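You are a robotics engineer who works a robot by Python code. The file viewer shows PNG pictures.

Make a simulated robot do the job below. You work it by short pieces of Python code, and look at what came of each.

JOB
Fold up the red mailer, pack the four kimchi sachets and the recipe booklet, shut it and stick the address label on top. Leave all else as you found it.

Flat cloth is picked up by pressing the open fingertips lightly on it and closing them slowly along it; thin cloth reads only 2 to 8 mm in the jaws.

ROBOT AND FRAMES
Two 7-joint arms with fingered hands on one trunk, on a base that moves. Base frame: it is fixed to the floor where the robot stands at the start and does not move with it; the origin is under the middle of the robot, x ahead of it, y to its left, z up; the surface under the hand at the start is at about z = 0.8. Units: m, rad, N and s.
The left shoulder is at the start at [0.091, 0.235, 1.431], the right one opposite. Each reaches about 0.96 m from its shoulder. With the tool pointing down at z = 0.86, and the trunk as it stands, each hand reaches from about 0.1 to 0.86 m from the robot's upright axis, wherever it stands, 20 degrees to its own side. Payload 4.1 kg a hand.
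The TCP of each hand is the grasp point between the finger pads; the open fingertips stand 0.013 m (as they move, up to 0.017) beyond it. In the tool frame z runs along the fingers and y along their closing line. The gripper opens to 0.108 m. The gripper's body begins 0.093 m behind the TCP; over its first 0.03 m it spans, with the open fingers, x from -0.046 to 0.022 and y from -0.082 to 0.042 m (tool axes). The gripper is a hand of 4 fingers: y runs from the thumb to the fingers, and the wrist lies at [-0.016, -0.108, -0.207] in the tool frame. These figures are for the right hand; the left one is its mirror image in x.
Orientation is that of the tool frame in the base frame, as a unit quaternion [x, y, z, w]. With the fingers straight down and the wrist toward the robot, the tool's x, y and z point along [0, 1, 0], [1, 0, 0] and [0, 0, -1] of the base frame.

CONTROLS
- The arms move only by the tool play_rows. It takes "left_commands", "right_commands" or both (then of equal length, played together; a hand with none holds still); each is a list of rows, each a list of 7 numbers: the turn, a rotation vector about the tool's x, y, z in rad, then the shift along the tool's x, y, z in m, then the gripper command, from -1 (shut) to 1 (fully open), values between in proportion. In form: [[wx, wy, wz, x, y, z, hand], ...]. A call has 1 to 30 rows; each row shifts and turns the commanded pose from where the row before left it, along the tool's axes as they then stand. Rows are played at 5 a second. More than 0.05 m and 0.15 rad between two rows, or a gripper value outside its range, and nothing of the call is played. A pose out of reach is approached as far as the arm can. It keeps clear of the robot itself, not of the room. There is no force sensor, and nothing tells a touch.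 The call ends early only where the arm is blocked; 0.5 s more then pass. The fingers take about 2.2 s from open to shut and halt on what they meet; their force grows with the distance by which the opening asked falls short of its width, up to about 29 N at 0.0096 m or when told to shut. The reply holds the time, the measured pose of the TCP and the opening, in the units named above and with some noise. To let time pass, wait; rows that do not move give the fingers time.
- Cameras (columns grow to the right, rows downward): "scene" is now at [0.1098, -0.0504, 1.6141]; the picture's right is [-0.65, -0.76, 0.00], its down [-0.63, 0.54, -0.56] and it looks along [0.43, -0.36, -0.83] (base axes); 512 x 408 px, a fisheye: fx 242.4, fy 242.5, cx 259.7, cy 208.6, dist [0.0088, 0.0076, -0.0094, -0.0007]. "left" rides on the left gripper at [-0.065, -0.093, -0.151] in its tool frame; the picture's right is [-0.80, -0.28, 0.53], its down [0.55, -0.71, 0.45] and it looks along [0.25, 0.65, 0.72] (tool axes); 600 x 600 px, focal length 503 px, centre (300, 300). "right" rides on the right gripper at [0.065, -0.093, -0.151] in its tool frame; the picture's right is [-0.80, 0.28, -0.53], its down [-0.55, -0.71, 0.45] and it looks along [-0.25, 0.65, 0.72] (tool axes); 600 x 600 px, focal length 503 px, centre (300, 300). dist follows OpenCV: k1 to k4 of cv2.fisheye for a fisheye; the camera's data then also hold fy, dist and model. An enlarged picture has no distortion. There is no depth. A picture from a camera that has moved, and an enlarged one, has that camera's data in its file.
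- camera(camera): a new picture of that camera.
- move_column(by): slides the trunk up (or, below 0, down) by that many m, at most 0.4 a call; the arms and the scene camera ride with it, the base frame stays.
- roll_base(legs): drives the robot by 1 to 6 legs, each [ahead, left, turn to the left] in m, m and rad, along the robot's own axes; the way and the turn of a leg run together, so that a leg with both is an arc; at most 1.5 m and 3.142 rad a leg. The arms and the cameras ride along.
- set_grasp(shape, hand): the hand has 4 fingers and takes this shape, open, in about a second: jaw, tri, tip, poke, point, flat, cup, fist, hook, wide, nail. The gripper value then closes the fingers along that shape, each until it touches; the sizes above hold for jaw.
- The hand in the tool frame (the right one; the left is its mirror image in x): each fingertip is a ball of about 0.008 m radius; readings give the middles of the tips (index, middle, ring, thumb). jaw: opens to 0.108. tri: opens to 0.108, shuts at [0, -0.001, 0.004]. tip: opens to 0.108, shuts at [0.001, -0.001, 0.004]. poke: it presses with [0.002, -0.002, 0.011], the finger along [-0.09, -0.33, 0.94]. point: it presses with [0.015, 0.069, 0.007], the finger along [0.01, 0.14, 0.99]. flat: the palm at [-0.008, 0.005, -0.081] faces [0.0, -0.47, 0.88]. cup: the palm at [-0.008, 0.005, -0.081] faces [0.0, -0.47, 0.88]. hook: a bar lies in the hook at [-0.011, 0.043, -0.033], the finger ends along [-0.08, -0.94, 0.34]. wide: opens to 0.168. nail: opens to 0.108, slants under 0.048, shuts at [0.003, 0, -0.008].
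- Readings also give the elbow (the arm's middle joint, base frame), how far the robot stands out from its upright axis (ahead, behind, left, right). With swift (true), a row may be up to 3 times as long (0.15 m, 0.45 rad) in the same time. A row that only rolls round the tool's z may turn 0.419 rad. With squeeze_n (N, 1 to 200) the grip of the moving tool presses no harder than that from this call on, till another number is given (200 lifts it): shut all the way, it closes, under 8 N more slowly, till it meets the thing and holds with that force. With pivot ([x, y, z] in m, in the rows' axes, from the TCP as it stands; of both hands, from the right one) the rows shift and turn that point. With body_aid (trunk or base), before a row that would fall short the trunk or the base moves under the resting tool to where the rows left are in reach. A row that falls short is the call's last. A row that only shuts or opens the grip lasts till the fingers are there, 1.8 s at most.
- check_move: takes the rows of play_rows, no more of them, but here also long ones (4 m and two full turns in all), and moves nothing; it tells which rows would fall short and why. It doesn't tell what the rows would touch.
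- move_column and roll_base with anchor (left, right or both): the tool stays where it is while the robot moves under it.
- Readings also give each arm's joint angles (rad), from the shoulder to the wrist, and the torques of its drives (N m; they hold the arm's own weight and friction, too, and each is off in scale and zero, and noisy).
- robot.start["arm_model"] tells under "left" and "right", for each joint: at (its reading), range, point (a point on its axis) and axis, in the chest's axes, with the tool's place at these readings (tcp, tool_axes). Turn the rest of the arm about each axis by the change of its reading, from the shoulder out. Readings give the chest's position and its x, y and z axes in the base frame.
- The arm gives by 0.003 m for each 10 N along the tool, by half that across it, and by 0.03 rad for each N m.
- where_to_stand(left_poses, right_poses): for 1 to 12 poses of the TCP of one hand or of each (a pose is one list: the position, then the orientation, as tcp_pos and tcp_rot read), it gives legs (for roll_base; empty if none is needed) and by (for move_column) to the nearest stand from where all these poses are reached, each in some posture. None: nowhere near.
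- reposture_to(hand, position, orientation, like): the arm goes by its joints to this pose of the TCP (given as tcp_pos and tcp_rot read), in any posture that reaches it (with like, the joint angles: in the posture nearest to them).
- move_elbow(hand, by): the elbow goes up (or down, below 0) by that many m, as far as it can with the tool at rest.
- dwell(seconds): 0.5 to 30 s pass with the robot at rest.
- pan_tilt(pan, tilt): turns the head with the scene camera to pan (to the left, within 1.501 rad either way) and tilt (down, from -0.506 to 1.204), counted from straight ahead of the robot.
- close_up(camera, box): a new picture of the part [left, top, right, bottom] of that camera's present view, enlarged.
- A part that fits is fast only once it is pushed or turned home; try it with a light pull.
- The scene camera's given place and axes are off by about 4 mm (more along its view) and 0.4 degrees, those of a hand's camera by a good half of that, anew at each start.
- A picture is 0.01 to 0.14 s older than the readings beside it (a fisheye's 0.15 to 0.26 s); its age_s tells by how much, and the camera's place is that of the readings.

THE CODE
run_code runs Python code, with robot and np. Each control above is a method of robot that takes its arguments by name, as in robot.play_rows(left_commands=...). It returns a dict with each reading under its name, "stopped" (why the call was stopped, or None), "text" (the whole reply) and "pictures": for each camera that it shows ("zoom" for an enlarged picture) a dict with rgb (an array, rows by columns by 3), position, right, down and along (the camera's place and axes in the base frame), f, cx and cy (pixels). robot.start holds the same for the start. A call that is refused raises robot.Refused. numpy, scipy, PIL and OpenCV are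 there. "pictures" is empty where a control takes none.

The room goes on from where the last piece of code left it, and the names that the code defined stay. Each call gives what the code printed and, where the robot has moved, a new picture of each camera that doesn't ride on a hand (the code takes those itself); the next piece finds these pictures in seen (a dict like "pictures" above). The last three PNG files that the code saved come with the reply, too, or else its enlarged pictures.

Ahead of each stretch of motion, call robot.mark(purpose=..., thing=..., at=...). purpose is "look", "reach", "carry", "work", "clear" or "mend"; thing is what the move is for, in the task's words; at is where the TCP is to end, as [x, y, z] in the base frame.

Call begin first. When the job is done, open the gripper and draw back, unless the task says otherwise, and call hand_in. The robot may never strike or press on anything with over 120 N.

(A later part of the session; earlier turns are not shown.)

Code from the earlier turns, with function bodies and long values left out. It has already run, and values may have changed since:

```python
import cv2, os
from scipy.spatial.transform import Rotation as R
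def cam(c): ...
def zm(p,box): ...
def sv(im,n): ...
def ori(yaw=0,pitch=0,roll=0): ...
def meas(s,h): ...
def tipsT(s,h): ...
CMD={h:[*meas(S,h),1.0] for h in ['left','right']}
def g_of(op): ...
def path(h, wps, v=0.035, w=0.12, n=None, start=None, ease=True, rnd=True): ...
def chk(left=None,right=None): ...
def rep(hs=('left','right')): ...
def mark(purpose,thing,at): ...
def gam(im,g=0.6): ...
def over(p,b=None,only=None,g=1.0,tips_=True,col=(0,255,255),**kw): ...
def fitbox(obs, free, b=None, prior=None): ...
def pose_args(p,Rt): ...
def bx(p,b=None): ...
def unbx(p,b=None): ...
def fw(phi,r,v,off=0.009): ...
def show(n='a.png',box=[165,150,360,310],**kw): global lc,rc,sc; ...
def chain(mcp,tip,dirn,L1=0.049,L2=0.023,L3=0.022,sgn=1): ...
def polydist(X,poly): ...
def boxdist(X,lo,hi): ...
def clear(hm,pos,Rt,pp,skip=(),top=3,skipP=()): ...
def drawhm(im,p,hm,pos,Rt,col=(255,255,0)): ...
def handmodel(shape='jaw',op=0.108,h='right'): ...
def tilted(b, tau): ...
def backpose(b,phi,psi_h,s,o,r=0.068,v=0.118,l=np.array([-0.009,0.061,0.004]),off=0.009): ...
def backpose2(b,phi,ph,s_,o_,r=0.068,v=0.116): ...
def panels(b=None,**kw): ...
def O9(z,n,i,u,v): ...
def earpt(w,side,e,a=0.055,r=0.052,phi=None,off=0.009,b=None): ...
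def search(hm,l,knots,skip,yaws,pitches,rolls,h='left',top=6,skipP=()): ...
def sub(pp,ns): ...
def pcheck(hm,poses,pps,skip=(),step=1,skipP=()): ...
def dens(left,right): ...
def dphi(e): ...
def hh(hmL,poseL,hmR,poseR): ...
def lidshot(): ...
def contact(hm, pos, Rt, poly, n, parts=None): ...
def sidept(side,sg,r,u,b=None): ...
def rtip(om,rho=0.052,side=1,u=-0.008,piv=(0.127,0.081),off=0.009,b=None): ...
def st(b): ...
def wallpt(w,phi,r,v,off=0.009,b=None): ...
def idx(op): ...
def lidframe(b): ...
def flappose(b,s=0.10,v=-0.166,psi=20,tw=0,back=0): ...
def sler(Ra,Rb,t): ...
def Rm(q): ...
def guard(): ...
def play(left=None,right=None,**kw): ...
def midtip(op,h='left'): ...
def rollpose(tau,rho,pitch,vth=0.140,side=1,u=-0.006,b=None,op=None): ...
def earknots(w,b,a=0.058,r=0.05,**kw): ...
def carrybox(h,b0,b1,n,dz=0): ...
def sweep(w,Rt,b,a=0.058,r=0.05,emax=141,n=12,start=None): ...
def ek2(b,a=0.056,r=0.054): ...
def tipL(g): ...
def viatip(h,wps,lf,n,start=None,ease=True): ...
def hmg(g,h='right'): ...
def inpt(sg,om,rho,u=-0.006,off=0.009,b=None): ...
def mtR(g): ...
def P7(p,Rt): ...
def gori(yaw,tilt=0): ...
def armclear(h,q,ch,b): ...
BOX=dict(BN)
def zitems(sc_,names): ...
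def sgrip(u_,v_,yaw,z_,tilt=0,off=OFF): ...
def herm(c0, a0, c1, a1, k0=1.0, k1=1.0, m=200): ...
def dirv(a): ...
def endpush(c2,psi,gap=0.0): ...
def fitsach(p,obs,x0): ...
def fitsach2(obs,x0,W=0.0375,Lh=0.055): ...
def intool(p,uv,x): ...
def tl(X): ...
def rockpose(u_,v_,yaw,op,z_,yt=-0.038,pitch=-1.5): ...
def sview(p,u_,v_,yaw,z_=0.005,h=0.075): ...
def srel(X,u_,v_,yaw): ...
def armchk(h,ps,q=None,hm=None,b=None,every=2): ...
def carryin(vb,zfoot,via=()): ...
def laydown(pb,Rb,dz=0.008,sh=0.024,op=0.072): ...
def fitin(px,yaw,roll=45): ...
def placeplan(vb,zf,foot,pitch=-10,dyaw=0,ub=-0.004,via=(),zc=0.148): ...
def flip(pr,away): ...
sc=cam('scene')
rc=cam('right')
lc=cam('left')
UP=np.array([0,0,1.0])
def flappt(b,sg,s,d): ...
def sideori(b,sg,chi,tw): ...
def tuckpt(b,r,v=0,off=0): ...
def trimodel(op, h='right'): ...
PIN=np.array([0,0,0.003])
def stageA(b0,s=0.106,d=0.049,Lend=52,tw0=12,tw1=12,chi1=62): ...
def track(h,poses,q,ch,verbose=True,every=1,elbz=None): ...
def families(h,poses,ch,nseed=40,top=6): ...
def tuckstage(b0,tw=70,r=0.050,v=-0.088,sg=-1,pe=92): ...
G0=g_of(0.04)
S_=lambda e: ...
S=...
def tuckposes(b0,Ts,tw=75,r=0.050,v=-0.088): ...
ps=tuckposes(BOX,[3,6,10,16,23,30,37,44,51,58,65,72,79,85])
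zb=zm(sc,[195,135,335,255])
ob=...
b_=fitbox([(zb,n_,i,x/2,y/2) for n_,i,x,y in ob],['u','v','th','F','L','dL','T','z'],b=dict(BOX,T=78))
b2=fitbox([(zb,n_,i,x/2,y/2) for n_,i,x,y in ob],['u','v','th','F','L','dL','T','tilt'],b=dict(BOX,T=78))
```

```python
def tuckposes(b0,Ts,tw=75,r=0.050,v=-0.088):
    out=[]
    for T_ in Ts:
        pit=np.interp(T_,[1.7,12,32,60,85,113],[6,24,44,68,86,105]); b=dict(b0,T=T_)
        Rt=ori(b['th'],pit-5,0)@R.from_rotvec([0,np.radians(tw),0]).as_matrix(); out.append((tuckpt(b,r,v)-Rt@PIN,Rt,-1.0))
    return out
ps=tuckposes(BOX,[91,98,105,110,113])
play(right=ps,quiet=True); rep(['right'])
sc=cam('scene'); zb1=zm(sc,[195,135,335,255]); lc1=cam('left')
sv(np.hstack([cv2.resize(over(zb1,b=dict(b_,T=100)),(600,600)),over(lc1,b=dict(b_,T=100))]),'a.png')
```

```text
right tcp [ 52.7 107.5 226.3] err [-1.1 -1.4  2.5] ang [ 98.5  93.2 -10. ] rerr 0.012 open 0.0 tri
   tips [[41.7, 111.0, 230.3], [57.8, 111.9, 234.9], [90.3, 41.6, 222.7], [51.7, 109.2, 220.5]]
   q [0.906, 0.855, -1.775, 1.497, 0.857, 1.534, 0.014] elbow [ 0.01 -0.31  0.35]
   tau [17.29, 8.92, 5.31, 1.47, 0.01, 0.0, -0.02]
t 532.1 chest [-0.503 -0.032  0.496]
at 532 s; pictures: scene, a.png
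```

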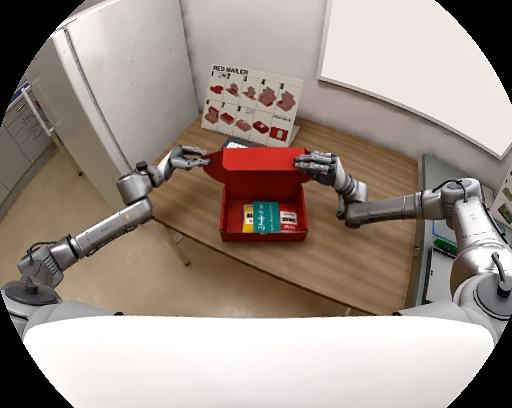

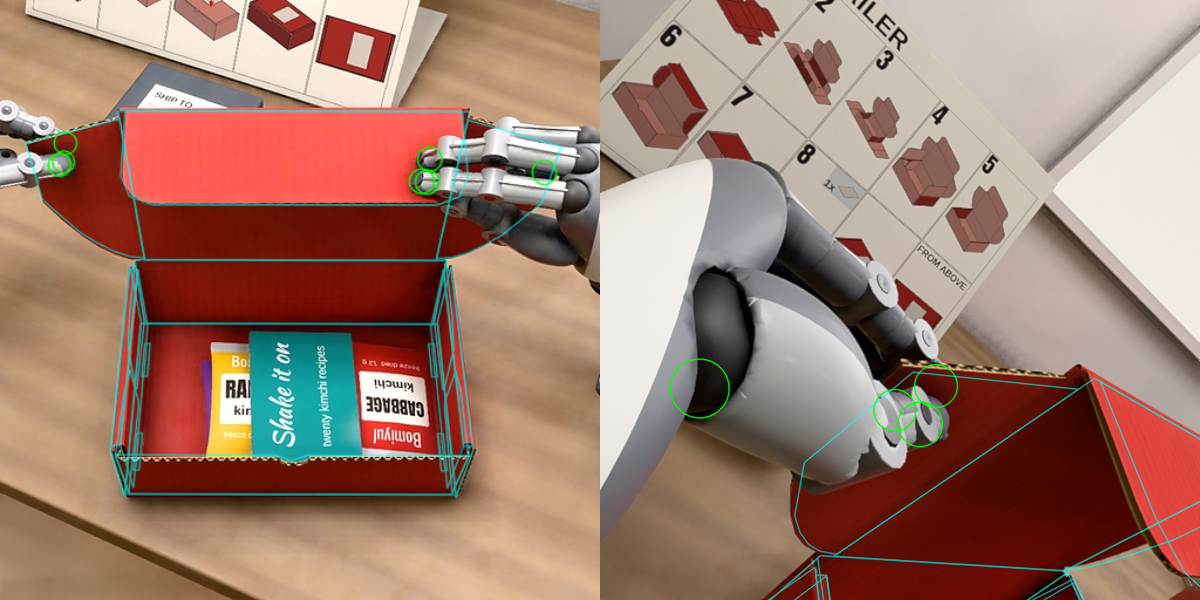

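```python
bb=dict(BOX,u=b_['u'],v=b_['v'],th=b_['th'],L=3.5,T=62)
tb=tuckposes(BOX,[104,94,84,76]); ps=[(p,Rt,g_of(o_)) for (p,Rt,g),o_ in zip(tb,(0.006,0.014,0.024,0.034))]
RR0=sideori(bb,-1,4,12); pR0=flappt(bb,-1,0.110,0.046)-RR0@PIN
e=ps[-1]
ps+=path('right',[(e[0]-0.045*e[1][:,2],None,G0),(bx((0.075,-0.215,0.255),bb),sler(e[1],RR0,0.55),None),(pR0-0.062*RR0[:,2],RR0,None)],start=e,n=11)
print([clear(trimodel((g+1)*0.054),p,Rt,panels(bb),top=1)[0] for p,Rt,g in ps[4:]])
mark('reach','right lid flap of the red mailer',pR0)
play(right=ps,quiet=True); rep(['right'])
show('a.png',box=[190,125,340,255],b=bb)
```

```text
[(2.8, 'i2', 'T'), (18.0, 'i2', 'T'), (31.7, 'i2', 'T'), (47.0, 't2', 'dR'), (44.4, 't2', 'dR'), (44.2, 't2', 'dR'), (43.4, 't2', 'dR'), (36.4, 'm2', 'dR'), (34.2, 'm2', 'dR'), (34.1, 'i2', 'dR'), (34.9, 'i2', 'dR')]
right tcp [151.2   1.1 203.5] err [ 1.7 -0.7 -0.1] ang [21.5  0.7 78.1] rerr 0.004 open 0.0401 tri
   tips [[175.2, 16.5, 211.4], [176.7, 13.2, 192.9], [167.1, -61.4, 189.8], [123.6, -6.6, 201.0]]
   q [1.185, 1.293, -1.997, 1.915, 1.484, 0.714, 1.274] elbow [ 0.   -0.41  0.5 ]
   tau [16.93, 9.51, 6.52, 1.21, -0.79, 1.1, -0.05]
t 537.1 chest [-0.501 -0.033  0.492]
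at 537 s; pictures: scene, a.png
```

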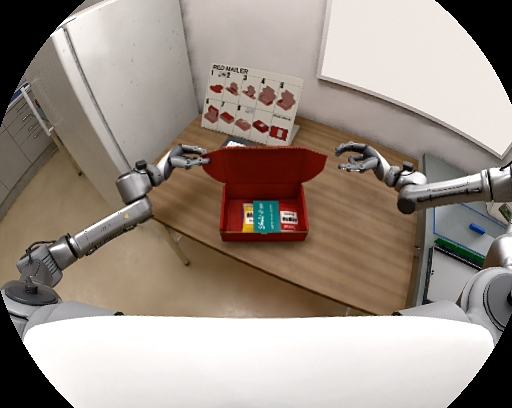

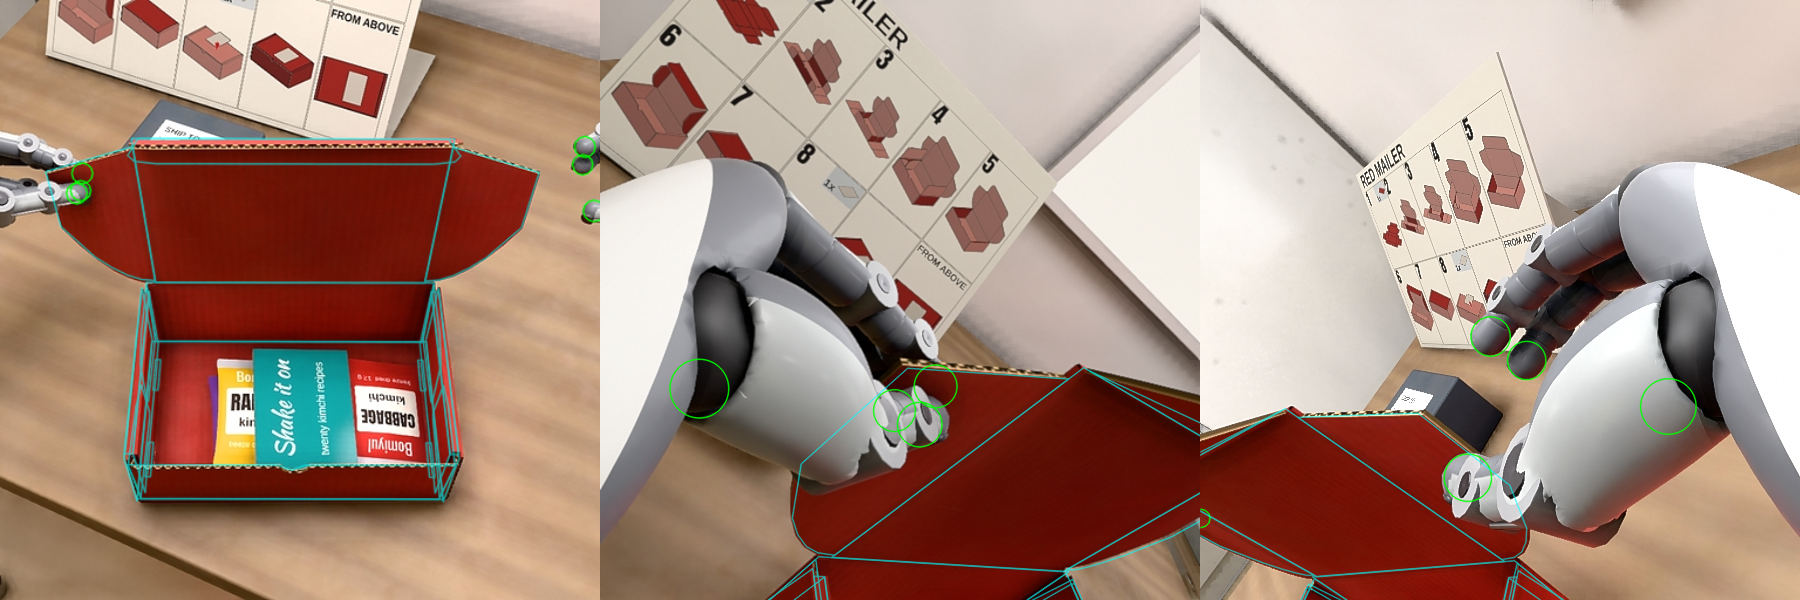

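```python
zb=zm(sc,[195,135,335,255]); sv(cv2.resize(gam(zb['rgb'],0.8),(1024,1024),interpolation=cv2.INTER_CUBIC),'a.png')
sv(np.hstack([gam(lc['rgb'],0.6),gam(rc['rgb'],0.6)]),'b.png')
```

```text
at 537 s; pictures: a.png, b.png
```

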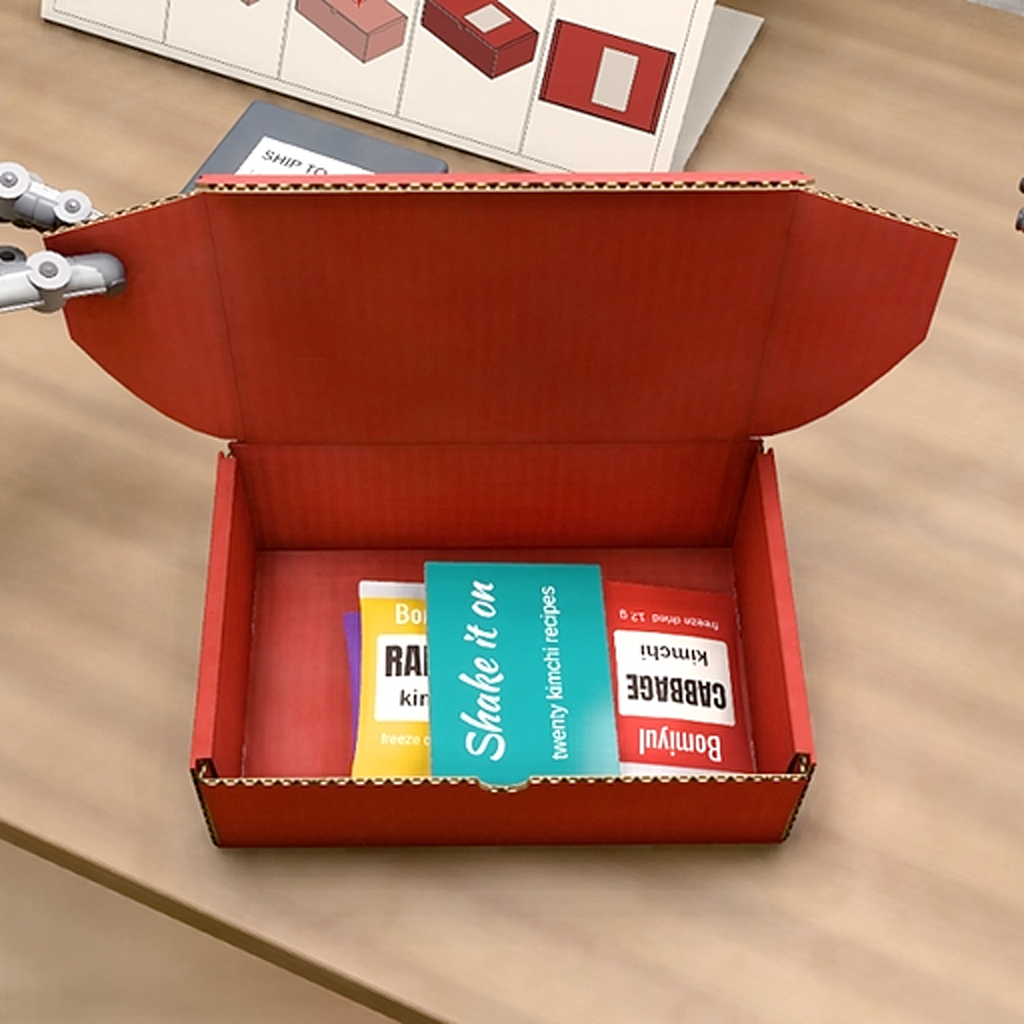

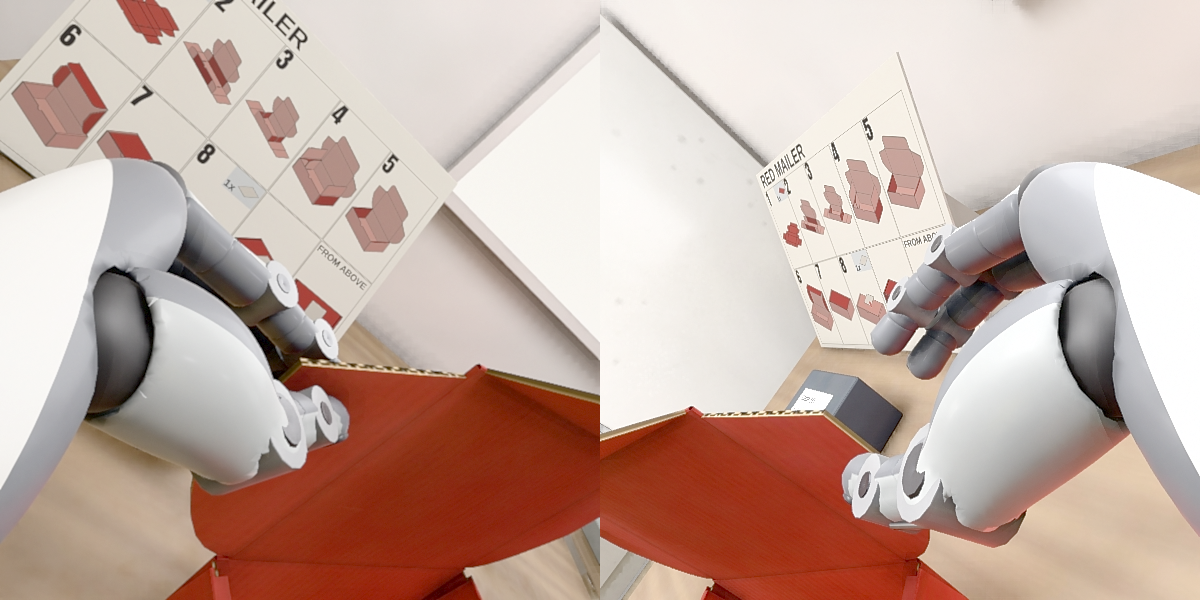

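```python
ob=[('L',1,199,180),('L',2,808,178),('dL',6,45,238),('dL',5,71,336),('dR',6,957,237),('dR',5,926,340),('sL',1,190,766),('sR',1,816,762),('sL',2,220,454),('sR',2,774,451),('base',3,216,846),('base',0,784,843),('F',1,205,778),('F',5,805,776),('T',3,240,188),('T',4,765,186)]
obs=[(zb,n_,i,x/2,y/2) for n_,i,x,y in ob]+[(lc,'dL',6,303,361),(lc,'L',1,480,366),(lc,'L',0,217,557),(lc,'L',3,467,568),(rc,'dR',6,224,413),(rc,'L',2,92,408),(rc,'L',3,318,560),(rc,'L',0,111,579)]
b_=fitbox(obs,['u','v','th','F','B','L','dL','dR','T'],b=dict(bb,T=50))
BOX.update(b_)
o,er,ev,n=lidframe(BOX); pm,Rm_=meas(S,'left'); d_=pm+Rm_@PIN-o
print('left pinch s,v,n',(np.array([d_@er,d_@ev,d_@n])*1000).round(1), 'cmd', ((CMD['left'][0]-pm)*1000).round(1))
```

```text
{'u': -0.0247, 'v': 0.1696, 'th': 25.3, 'F': 85.4, 'B': 83.2, 'L': 5.4, 'dL': -1.6, 'dR': 2.2, 'T': 52.5} res mm [2.1 3.5 2.2 0.8 0.4 1.1 1.7 1.9 0.4 1.3 0.3 0.8 2.4 0.7 2.3 0.5 2.5 2.8
 7.8 3.4 2.2 2.2 6.9 5.3]
left pinch s,v,n [110.9 164.6   3.1] cmd [-0.8 -0.5 -1. ]
at 537 s; pictures: none, as the robot has not moved
```

```python
SP,DP=0.111,0.047
def flapposes(b0,ph_,chi,L_,tw=12,dz=0.0,dv=(0,0)):
    b=dict(b0,dL=ph_,dR=ph_,L=L_); e={}
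    for h,sg,k in (('left',1,0),('right',-1,1)):
        Rt=sideori(b,sg,chi,tw); e[h]=(flappt(b,sg,SP,DP)-Rt@PIN+dz*UP+dv[k]*dirv(b['th']+90),Rt,-1.0)
    return b,e
b,e0=flapposes(BOX,1.0,4,BOX['L'])
ps=path('right',[(e0['right'][0]-0.03*e0['right'][1][:,2],e0['right'][1],G0),(e0['right'][0],None,g_of(0.026))],n=4)+[e0['right']]
play(right=ps,squeeze_n=18,quiet=True)
K=np.array([(0,0,4,0),(2,6,17,0),(4,18,31,0),(7,38,46,0.5),(10,65,57,2),(13,92,63,7),(16,105,64,15)],float)
ti=np.arange(1,17); tr=[flapposes(BOX,np.interp(t_,K[:,0],K[:,1]),np.interp(t_,K[:,0],K[:,2]),BOX['L']+np.interp(t_,K[:,0],K[:,3]),dz=-0.0012*min(t_/2,1)) for t_ in ti]
psL=[e['left'] for b,e in tr]; psR=[e['right'] for b,e in tr]
r_=chk(left=psL,right=psR); print(S['right_opening'])
if 'every row' in r_['text']:
    mark('work','lid flaps of the red mailer',psR[-1][0])
    play(left=psL,right=psR,squeeze_n=16,quiet=True); print(S['stopped']); rep()
    bnow=dict(tr[-1][0],dL=97,dR=97)
    show('a.png',box=[190,135,340,265],b=bnow)
```

```text
every row is in reach
left fingertips at the last pose, as now bent (base frame): [[0.57, -0.208, 0.985], [0.566, -0.207, 0.969], [0.489, -0.196, 0.967], [0.564, -0.219, 0.979]]
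right fingertips at the last pose, as now bent (base frame): [[0.611, -0.421, 0.987], [0.607, -0.424, 0.968], [0.546, -0.454, 0.965], [0.601, -0.411, 0.979]]
0.0
None
left tcp [-58.3 280.4 180.3] err [-3.7  7.1  3.8] ang [ 89.    2.2 -78.3] rerr 0.034 open 0.0001 tri
   tips [[-50.4, 290.2, 189.4], [-56.3, 290.7, 170.9], [-133.6, 275.4, 168.3], [-55.1, 271.4, 180.5]]
   q [-0.18, 0.031, -0.637, 1.937, -1.257, -0.878, 2.604] elbow [-0.58  0.18  0.11]
   tau [5.2, -7.89, -9.41, 2.16, 0.54, 4.63, -1.01]
right tcp [ 38.8  73.5 180. ] err [ 2.3 -7.3  3.5] ang [-41.5  -0.6  78.7] rerr 0.040 open 0.0 tri
   tips [[52.0, 73.8, 191.1], [48.3, 71.3, 170.9], [-14.2, 20.5, 167.6], [34.5, 82.5, 180.5]]
   q [0.826, 0.745, -1.494, 2.307, 2.602, 1.963, 0.007] elbow [-0.   -0.29  0.31]
   tau [15.73, -5.5, 3.5, 9.49, -0.11, -4.98, -0.93]
t 543.5 chest [-0.504 -0.035  0.491]
at 543 s; pictures: scene, a.png
```

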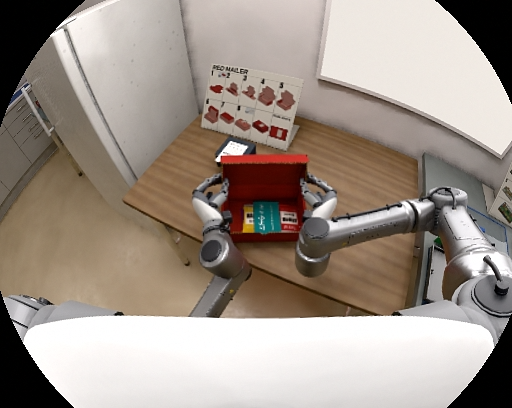

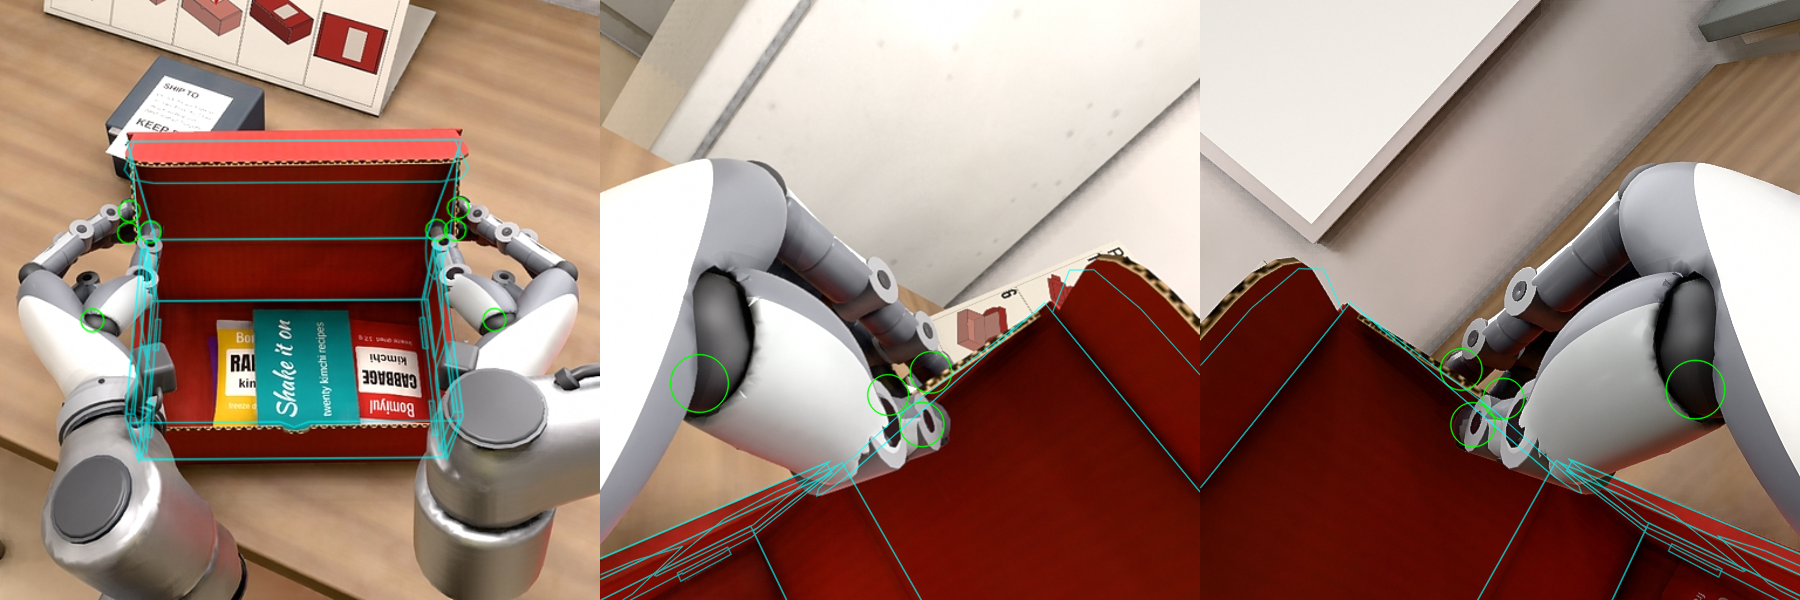

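```python
print(S['left_fingertips'],S['right_fingertips'])
zb=zm(sc,[205,145,325,255]); sv(cv2.resize(gam(zb['rgb'],0.7),(1024,1024),interpolation=cv2.INTER_CUBIC),'a.png')
sv(np.hstack([gam(zm(lc,[170,390,370,590])['rgb'],0.55),gam(zm(rc,[230,390,430,590])['rgb'],0.55)]),'b.png')
```

```text
[[-0.0105, 0.0098, 0.0061], [0.0088, 0.0102, 0.0041], [0.0269, -0.0035, -0.0714], [-0.0009, -0.009, 0.0029]] [[0.0126, 0.0098, 0.0065], [-0.008, 0.0087, 0.0062], [-0.0268, -0.0054, -0.0709], [0.0012, -0.0091, 0.0038]]
at 543 s; pictures: a.png, b.png
```

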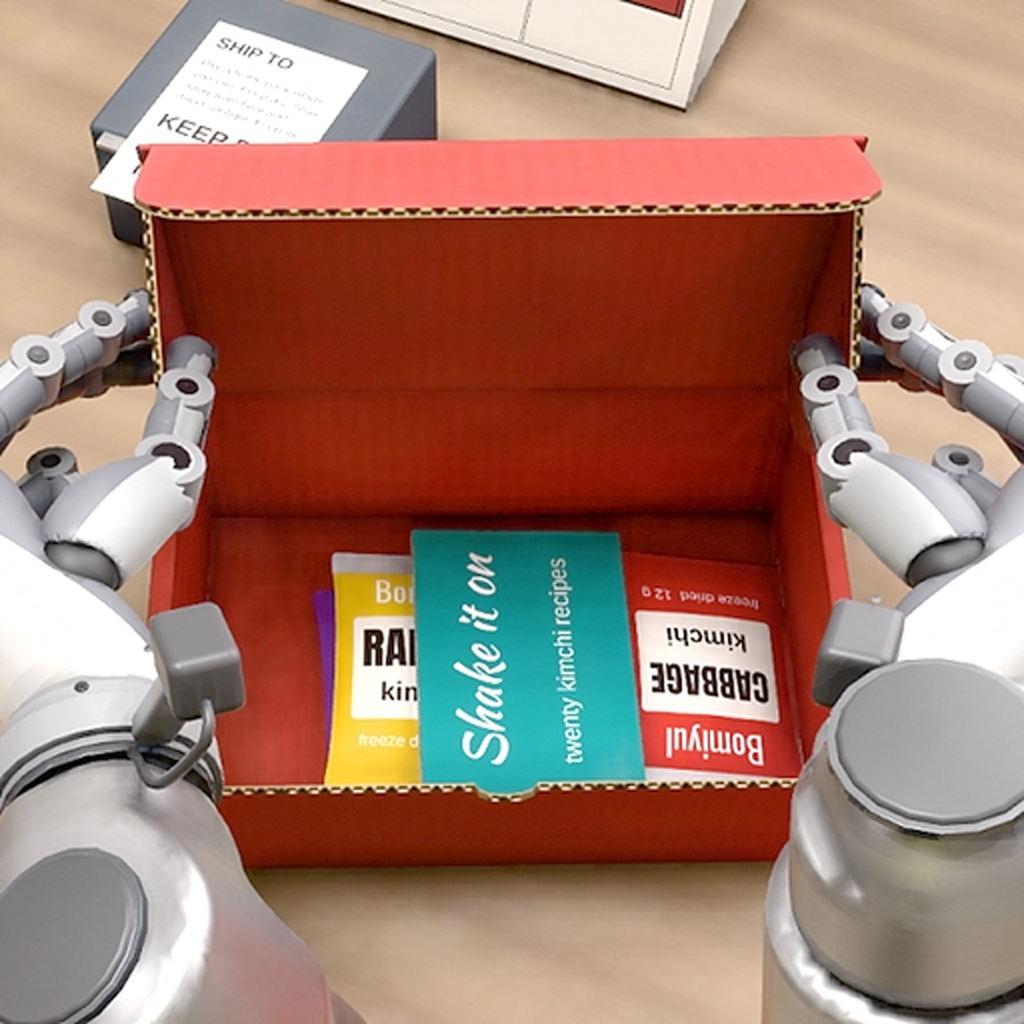

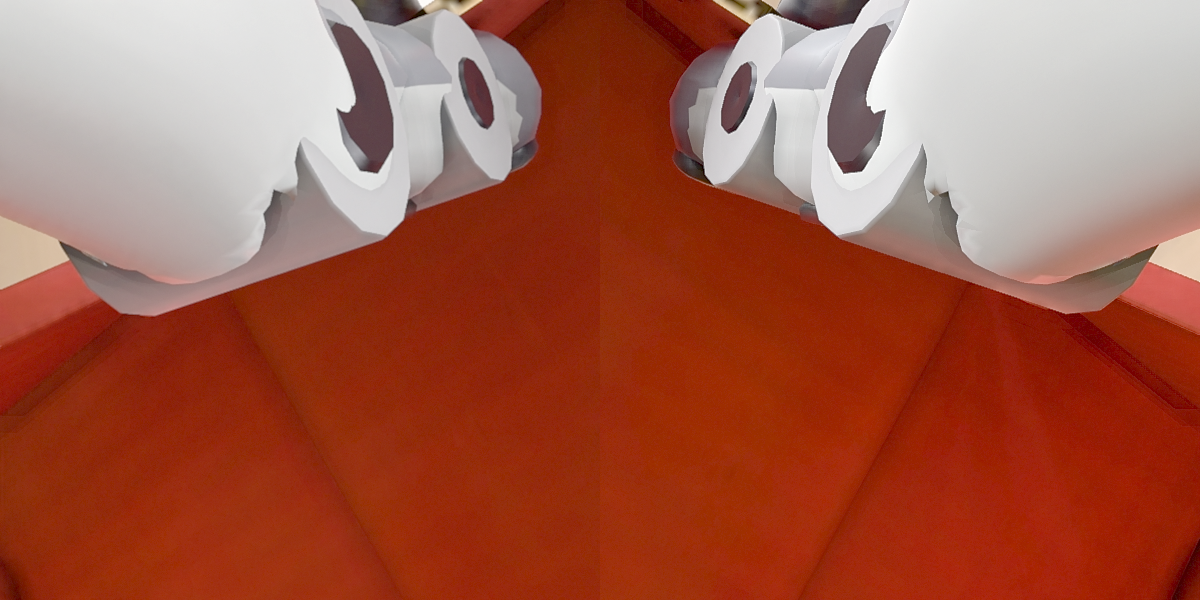

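```python
ob=[('L',1,141,147),('L',2,865,138),('dL',6,159,386),('dR',6,853,372),('T',3,200,213),('T',4,822,206),('F',3,505,798),('B',0,213,517),('B',3,778,511)]
obs=[(zb,n_,i,x/2,y/2) for n_,i,x,y in ob[:7]]+[(lc,'dL',6,322,391),(rc,'dR',6,277,390),(lc,'L',1,445,303),(rc,'L',2,146,304)]
b_=fitbox(obs,['u','v','th','L','dL','dR','T','B'],b=dict(BOX,L=16,dL=94,dR=94))
sv(np.hstack([cv2.resize(over(zb,b=b_,g=0.7),(600,600)),over(lc,b=b_),over(rc,b=b_)]),'a.png')
o,er,ev,n=lidframe(b_)
for h in ('left','right'):
    d_=tipsT(S,h)-o; print(h,(np.c_[d_@er,d_@ev,-d_@n]*1000).round(1).tolist())
```

```text
{'u': -0.0292, 'v': 0.1667, 'th': 25.9, 'L': 17.0, 'dL': 94.6, 'dR': 94.6, 'T': 51.4, 'B': 82.6} res mm [0.9 0.1 1.7 1.  1.  0.2 0.6 3.3 1.4 3.2 2.6]
left [[117.4, 120.4, 37.2], [100.0, 123.4, 45.3], [110.2, 143.4, 120.9], [110.7, 105.5, 51.0]]
right [[119.5, -119.0, 39.3], [100.3, -119.7, 47.1], [110.1, -138.0, 124.9], [111.0, -103.6, 52.9]]
at 543 s; pictures: a.png
```

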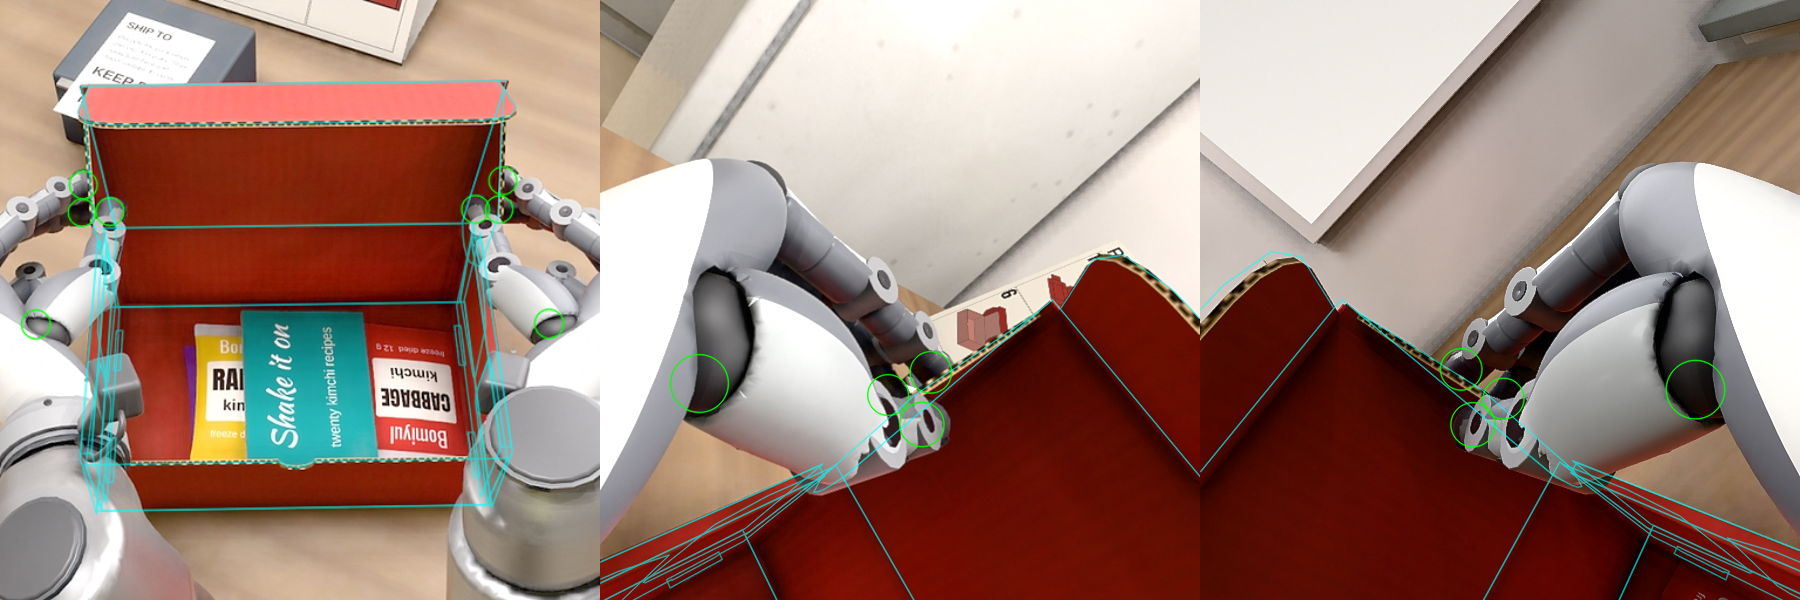

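```python
BOX.update(b_); o,er,ev,n=lidframe(BOX)
def lower(h,dL_,dtw):
    p,Rt,g=CMD[h]; Q=R.from_rotvec(-ev*np.radians(dL_)); R2=R.from_rotvec(ev*np.radians(dtw)).as_matrix()@Rt
    return (o+Q.apply(p+Rt@PIN-o)-R2@PIN,R2,g)
ts=np.linspace(0,1,12)[1:]; ts=ts*ts*(3-2*ts)*0.5+0.5*ts
psL=[lower('left',36.5*t_,3*t_) for t_ in ts]; psR=[lower('right',36.5*t_,3*t_) for t_ in ts]
be=dict(BOX,L=BOX['L']+38); print(unbx(psR[-1][0]),(psR[-1][1][:,2]).round(2),clear(trimodel(0.004),*psR[-1][:2],panels(be),skipP=('dR',),top=3),clear(trimodel(0.004,'left'),*psL[-1][:2],panels(be),skipP=('dL',),top=3))
r_=chk(left=psL,right=psR)
if 'every row' in r_['text']:
    mark('work','lid of the red mailer',psR[-1][0])
    play(left=psL,right=psR,squeeze_n=9,quiet=True); print(S['stopped']); rep()
    show('a.png',box=[200,150,330,265],b=dict(BOX,L=BOX['L']+36.5))
```

```text
[-0.02239174 -0.10590748  0.1179744 ] [ 0.6   0.76 -0.25] [(12.1, 'r1', 'aR'), (12.1, 'r1', 'sR'), (13.6, 'r1', 'bR')] [(13.8, 'r1', 'aL'), (13.8, 'r1', 'sL'), (15.3, 'r1', 'bL')]
every row is in reach
left fingertips at the last pose, as now bent (base frame): [[0.53, -0.213, 0.93], [0.524, -0.213, 0.911], [0.445, -0.205, 0.913], [0.52, -0.23, 0.922]]
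right fingertips at the last pose, as now bent (base frame): [[0.573, -0.432, 0.931], [0.568, -0.434, 0.91], [0.496, -0.471, 0.912], [0.558, -0.42, 0.92]]
None
left tcp [-96.5 256.2 121.5] err [-2.   2.3  2.3] ang [ 94.   -3.8 -75.8] rerr 0.020 open 0.0012 tri
   tips [[-88.3, 269.1, 130.7], [-93.4, 264.9, 111.0], [-172.3, 252.1, 113.0], [-93.4, 247.2, 121.8]]
   q [-0.293, 0.082, -0.682, 1.878, -1.37, -0.843, 2.775] elbow [-0.63  0.18  0.12]
   tau [2.26, -4.66, -4.4, 5.92, -0.93, 2.35, -0.52]
right tcp [ -2.1  58.3 119.9] err [ 1.  -3.4  1.9] ang [-44.9  -5.3  75.6] rerr 0.020 open 0.0 tri
   tips [[12.6, 58.6, 129.9], [7.0, 55.5, 108.0], [-54.6, 4.0, 111.6], [-7.4, 67.3, 119.8]]
   q [0.435, 0.709, -1.286, 2.29, 2.367, 1.745, -0.187] elbow [-0.09 -0.34  0.22]
   tau [10.32, 1.56, 2.25, 8.33, -0.23, -1.91, -0.29]
t 546.2 chest [-0.504 -0.035  0.492]
at 546 s; pictures: scene, a.png
```

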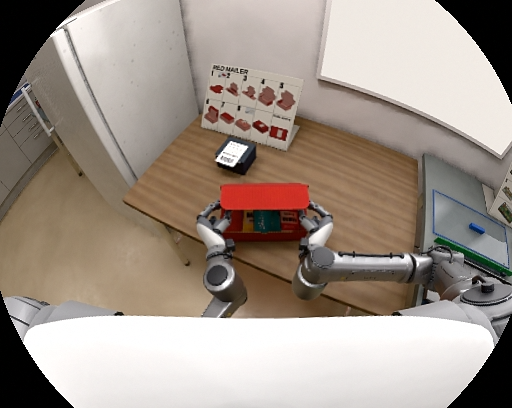

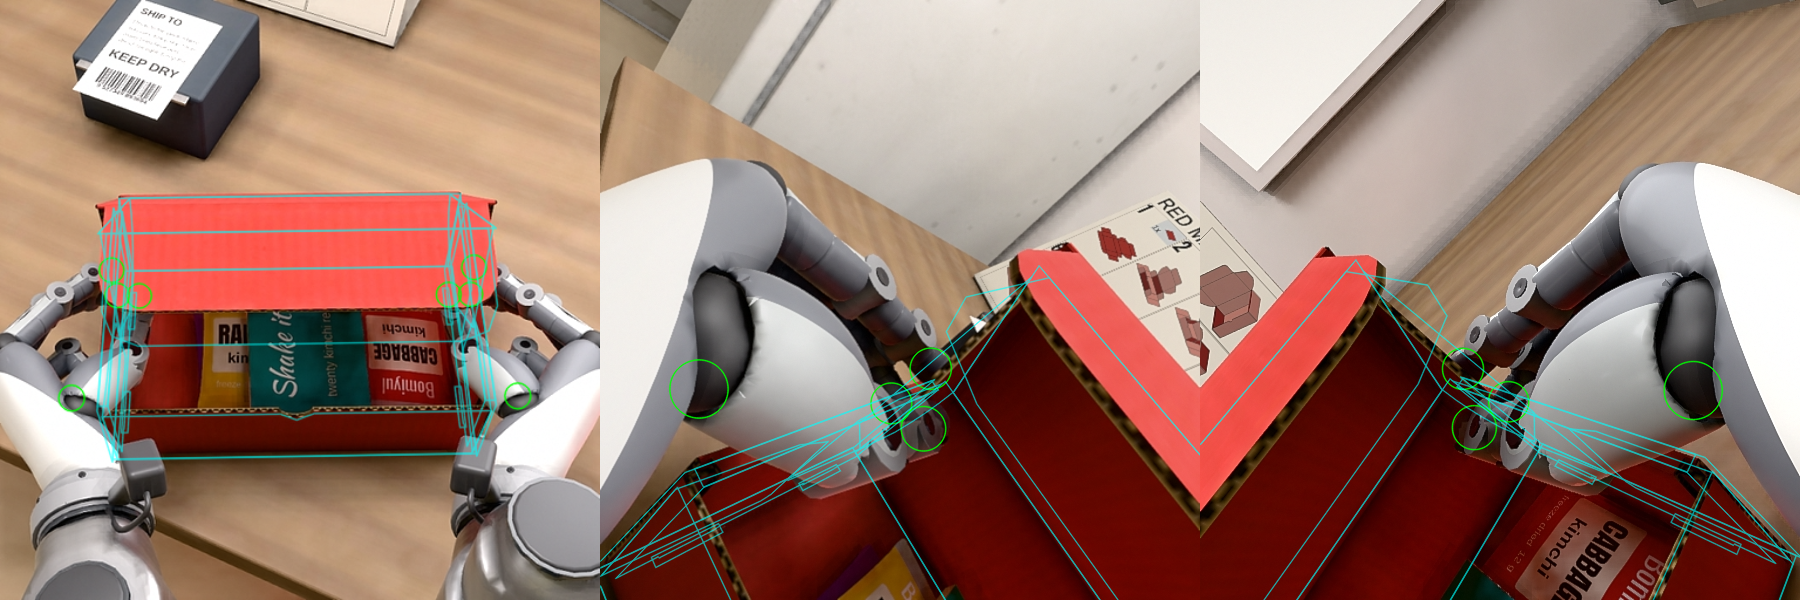

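```python
show('a.png',box=[200,150,330,265],L=47)
z1=zm(sc,[200,150,330,265])
sv(np.hstack([cv2.resize(z1['rgb'],(900,900),interpolation=cv2.INTER_CUBIC),cv2.resize(sc['rgb'],(900,717))[:900] if False else np.pad(cv2.resize(sc['rgb'],(900,717)),((0,183),(0,0),(0,0)))]),'b.png')
sv(np.hstack([cv2.resize(lc['rgb'],(900,900)),cv2.resize(rc['rgb'],(900,900))]),'c.png')
```

```text
at 546 s; pictures: a.png, b.png, c.png
```

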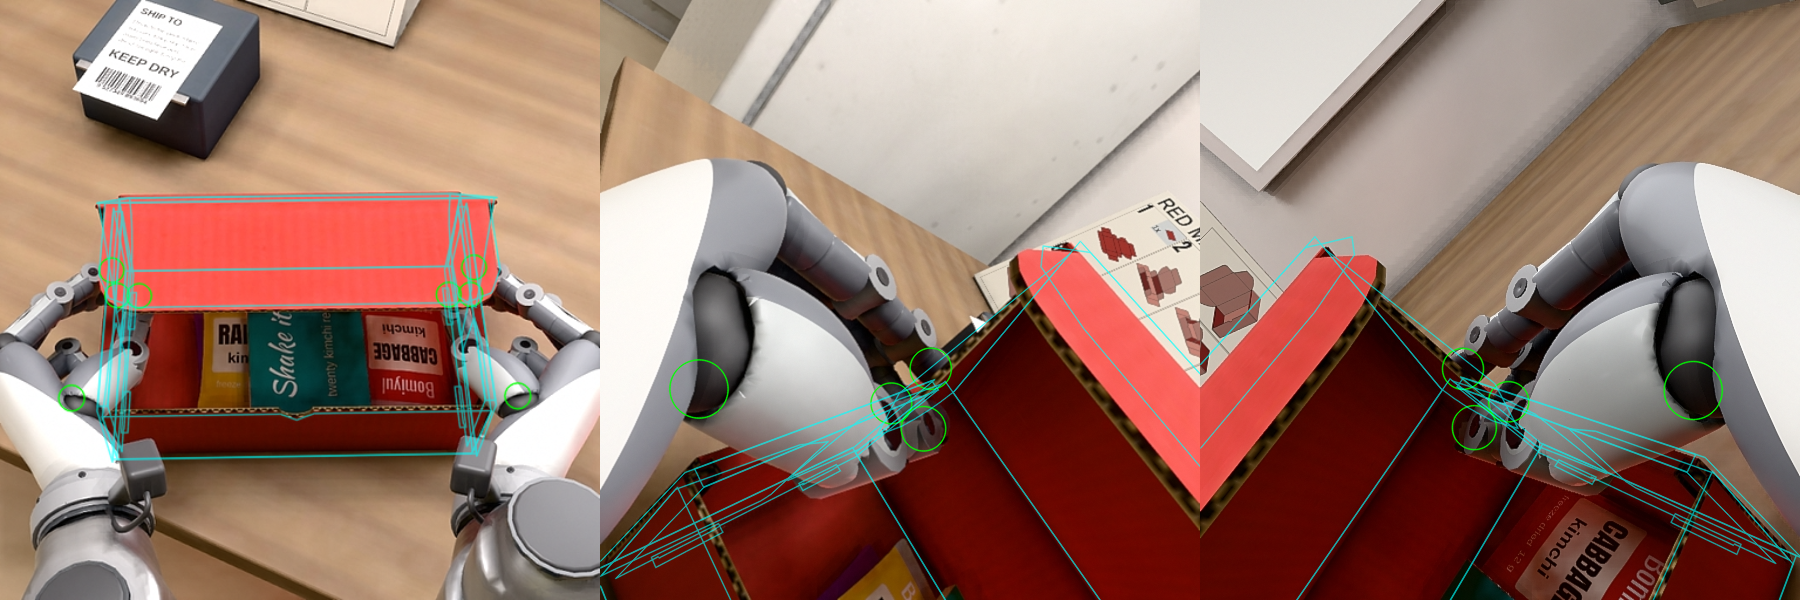

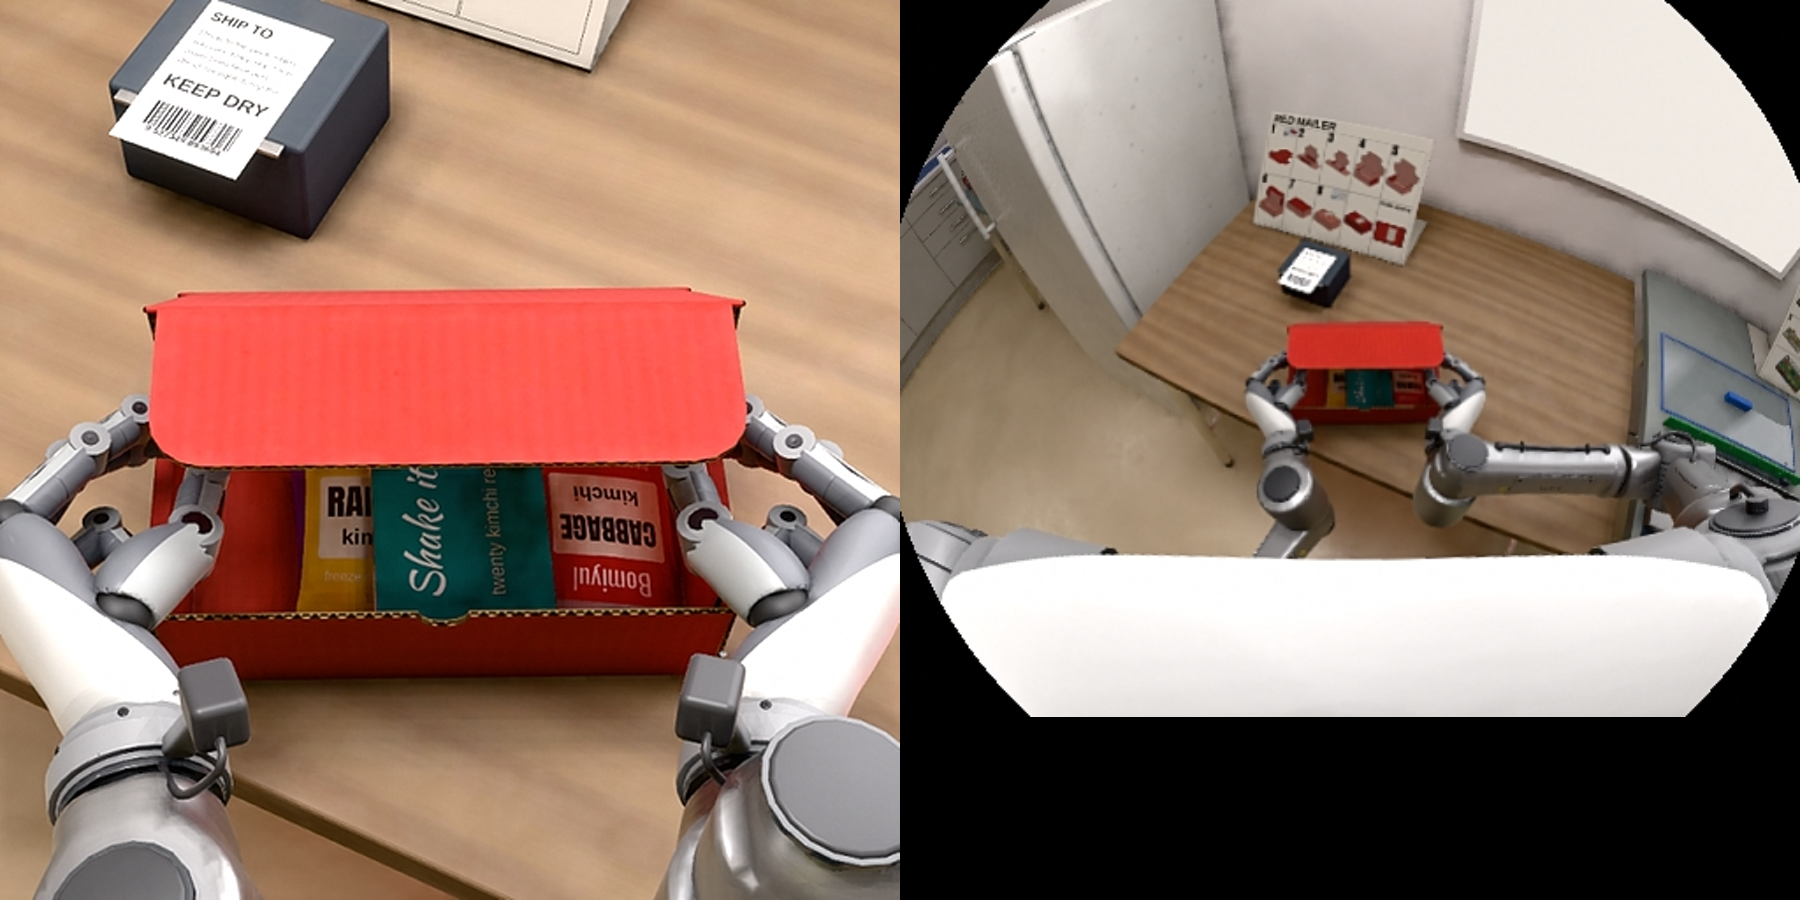

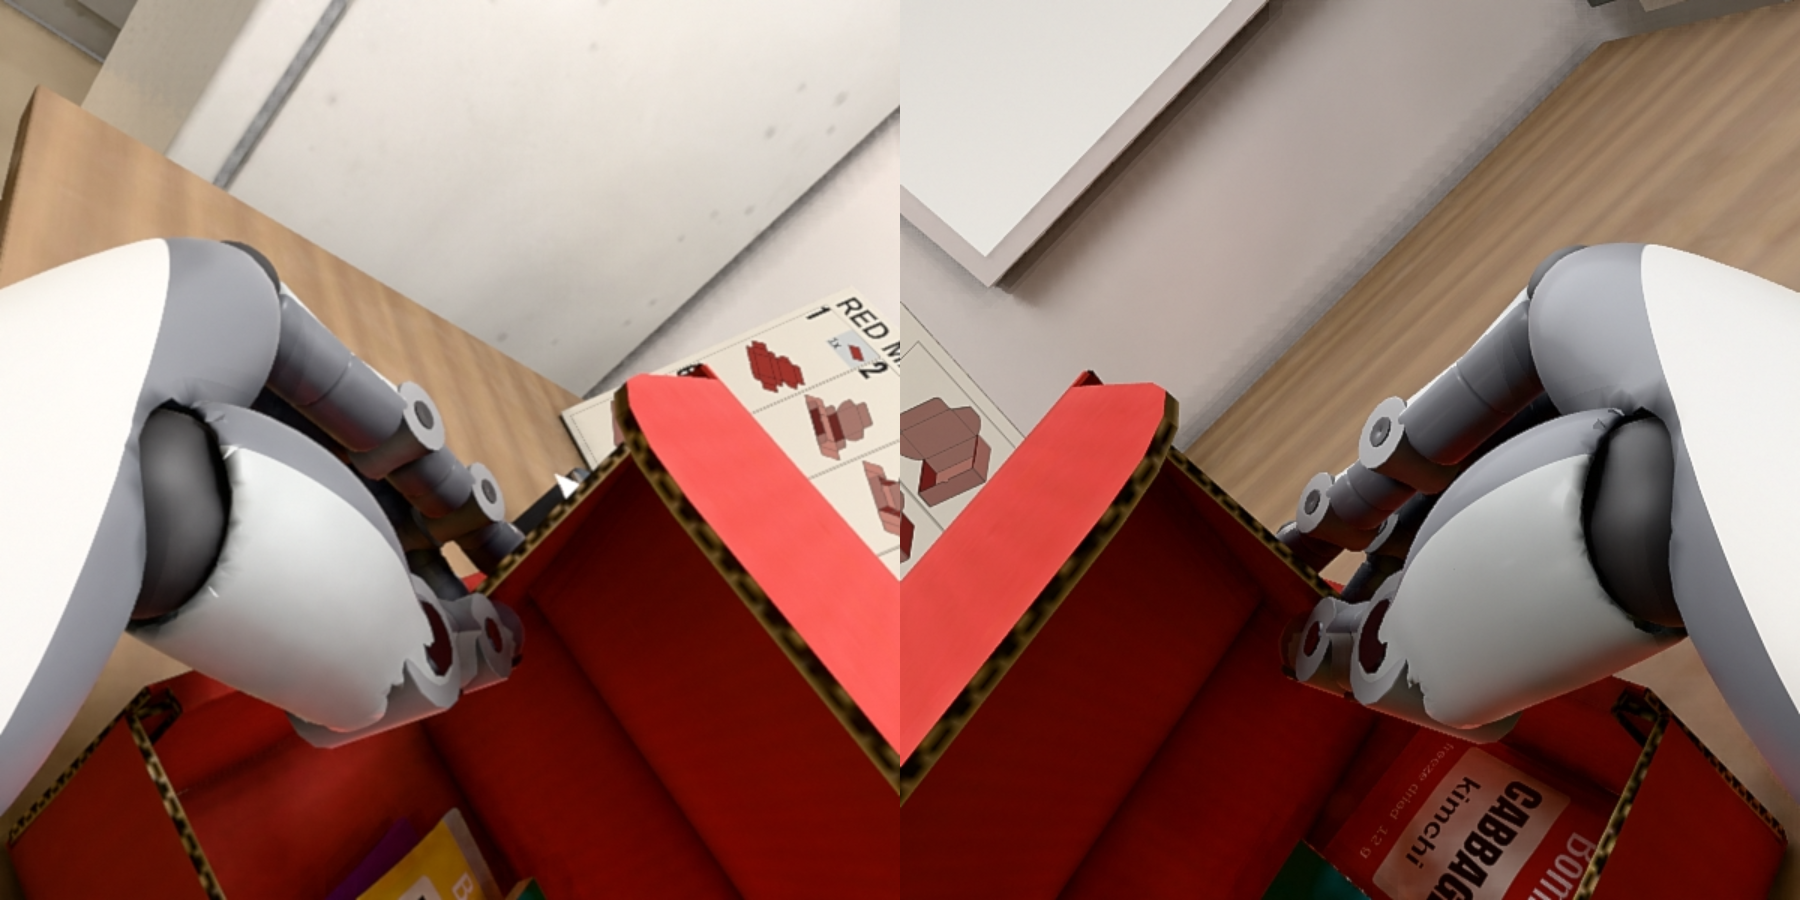

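```python
k9=512/900; k6=600/900
obs=[(z1,'L',1,152*k9,304*k9),(z1,'L',2,737*k9,301*k9),(z1,'L',0,183*k9,294*k9),(z1,'L',3,689*k9,289*k9),
     (z1,'T',3,203*k9,466*k9),(z1,'T',4,690*k9,462*k9),(lc,'L',1,703*k6,371*k6),(rc,'L',2,189*k6,376*k6)]
b1=fitbox(obs,['u','v','th','B','L','T'],dict(BOX,L=48))
print(180-b1['B']-b1['L'])
pp=panels(b1)
zl=zm(lc,[220,330,400,510]); zr=zm(rc,[200,330,380,510])
sv(np.hstack([cv2.resize(over(z1,b=b1),(600,600)),over(lc,b=b1),over(rc,b=b1)]),'a.png')
zl2=zm(lc,[40,400,240,600]); zr2=zm(rc,[400,400,600,600])
sv(np.vstack([np.hstack([cv2.resize(gam(z['rgb']),(700,700)) for z in (zl,zr)]),np.hstack([cv2.resize(gam(z['rgb']),(700,700)) for z in (zl2,zr2)])]),'b.png')
```

```text
{'u': -0.0363, 'v': 0.1639, 'th': 25.3, 'B': 74.3, 'L': 56.2, 'T': 53.0} res mm [2.8 1.9 6.7 7.5 0.4 0.8 0.9 1.6]
49.42402731429411
at 546 s; pictures: a.png, b.png
```

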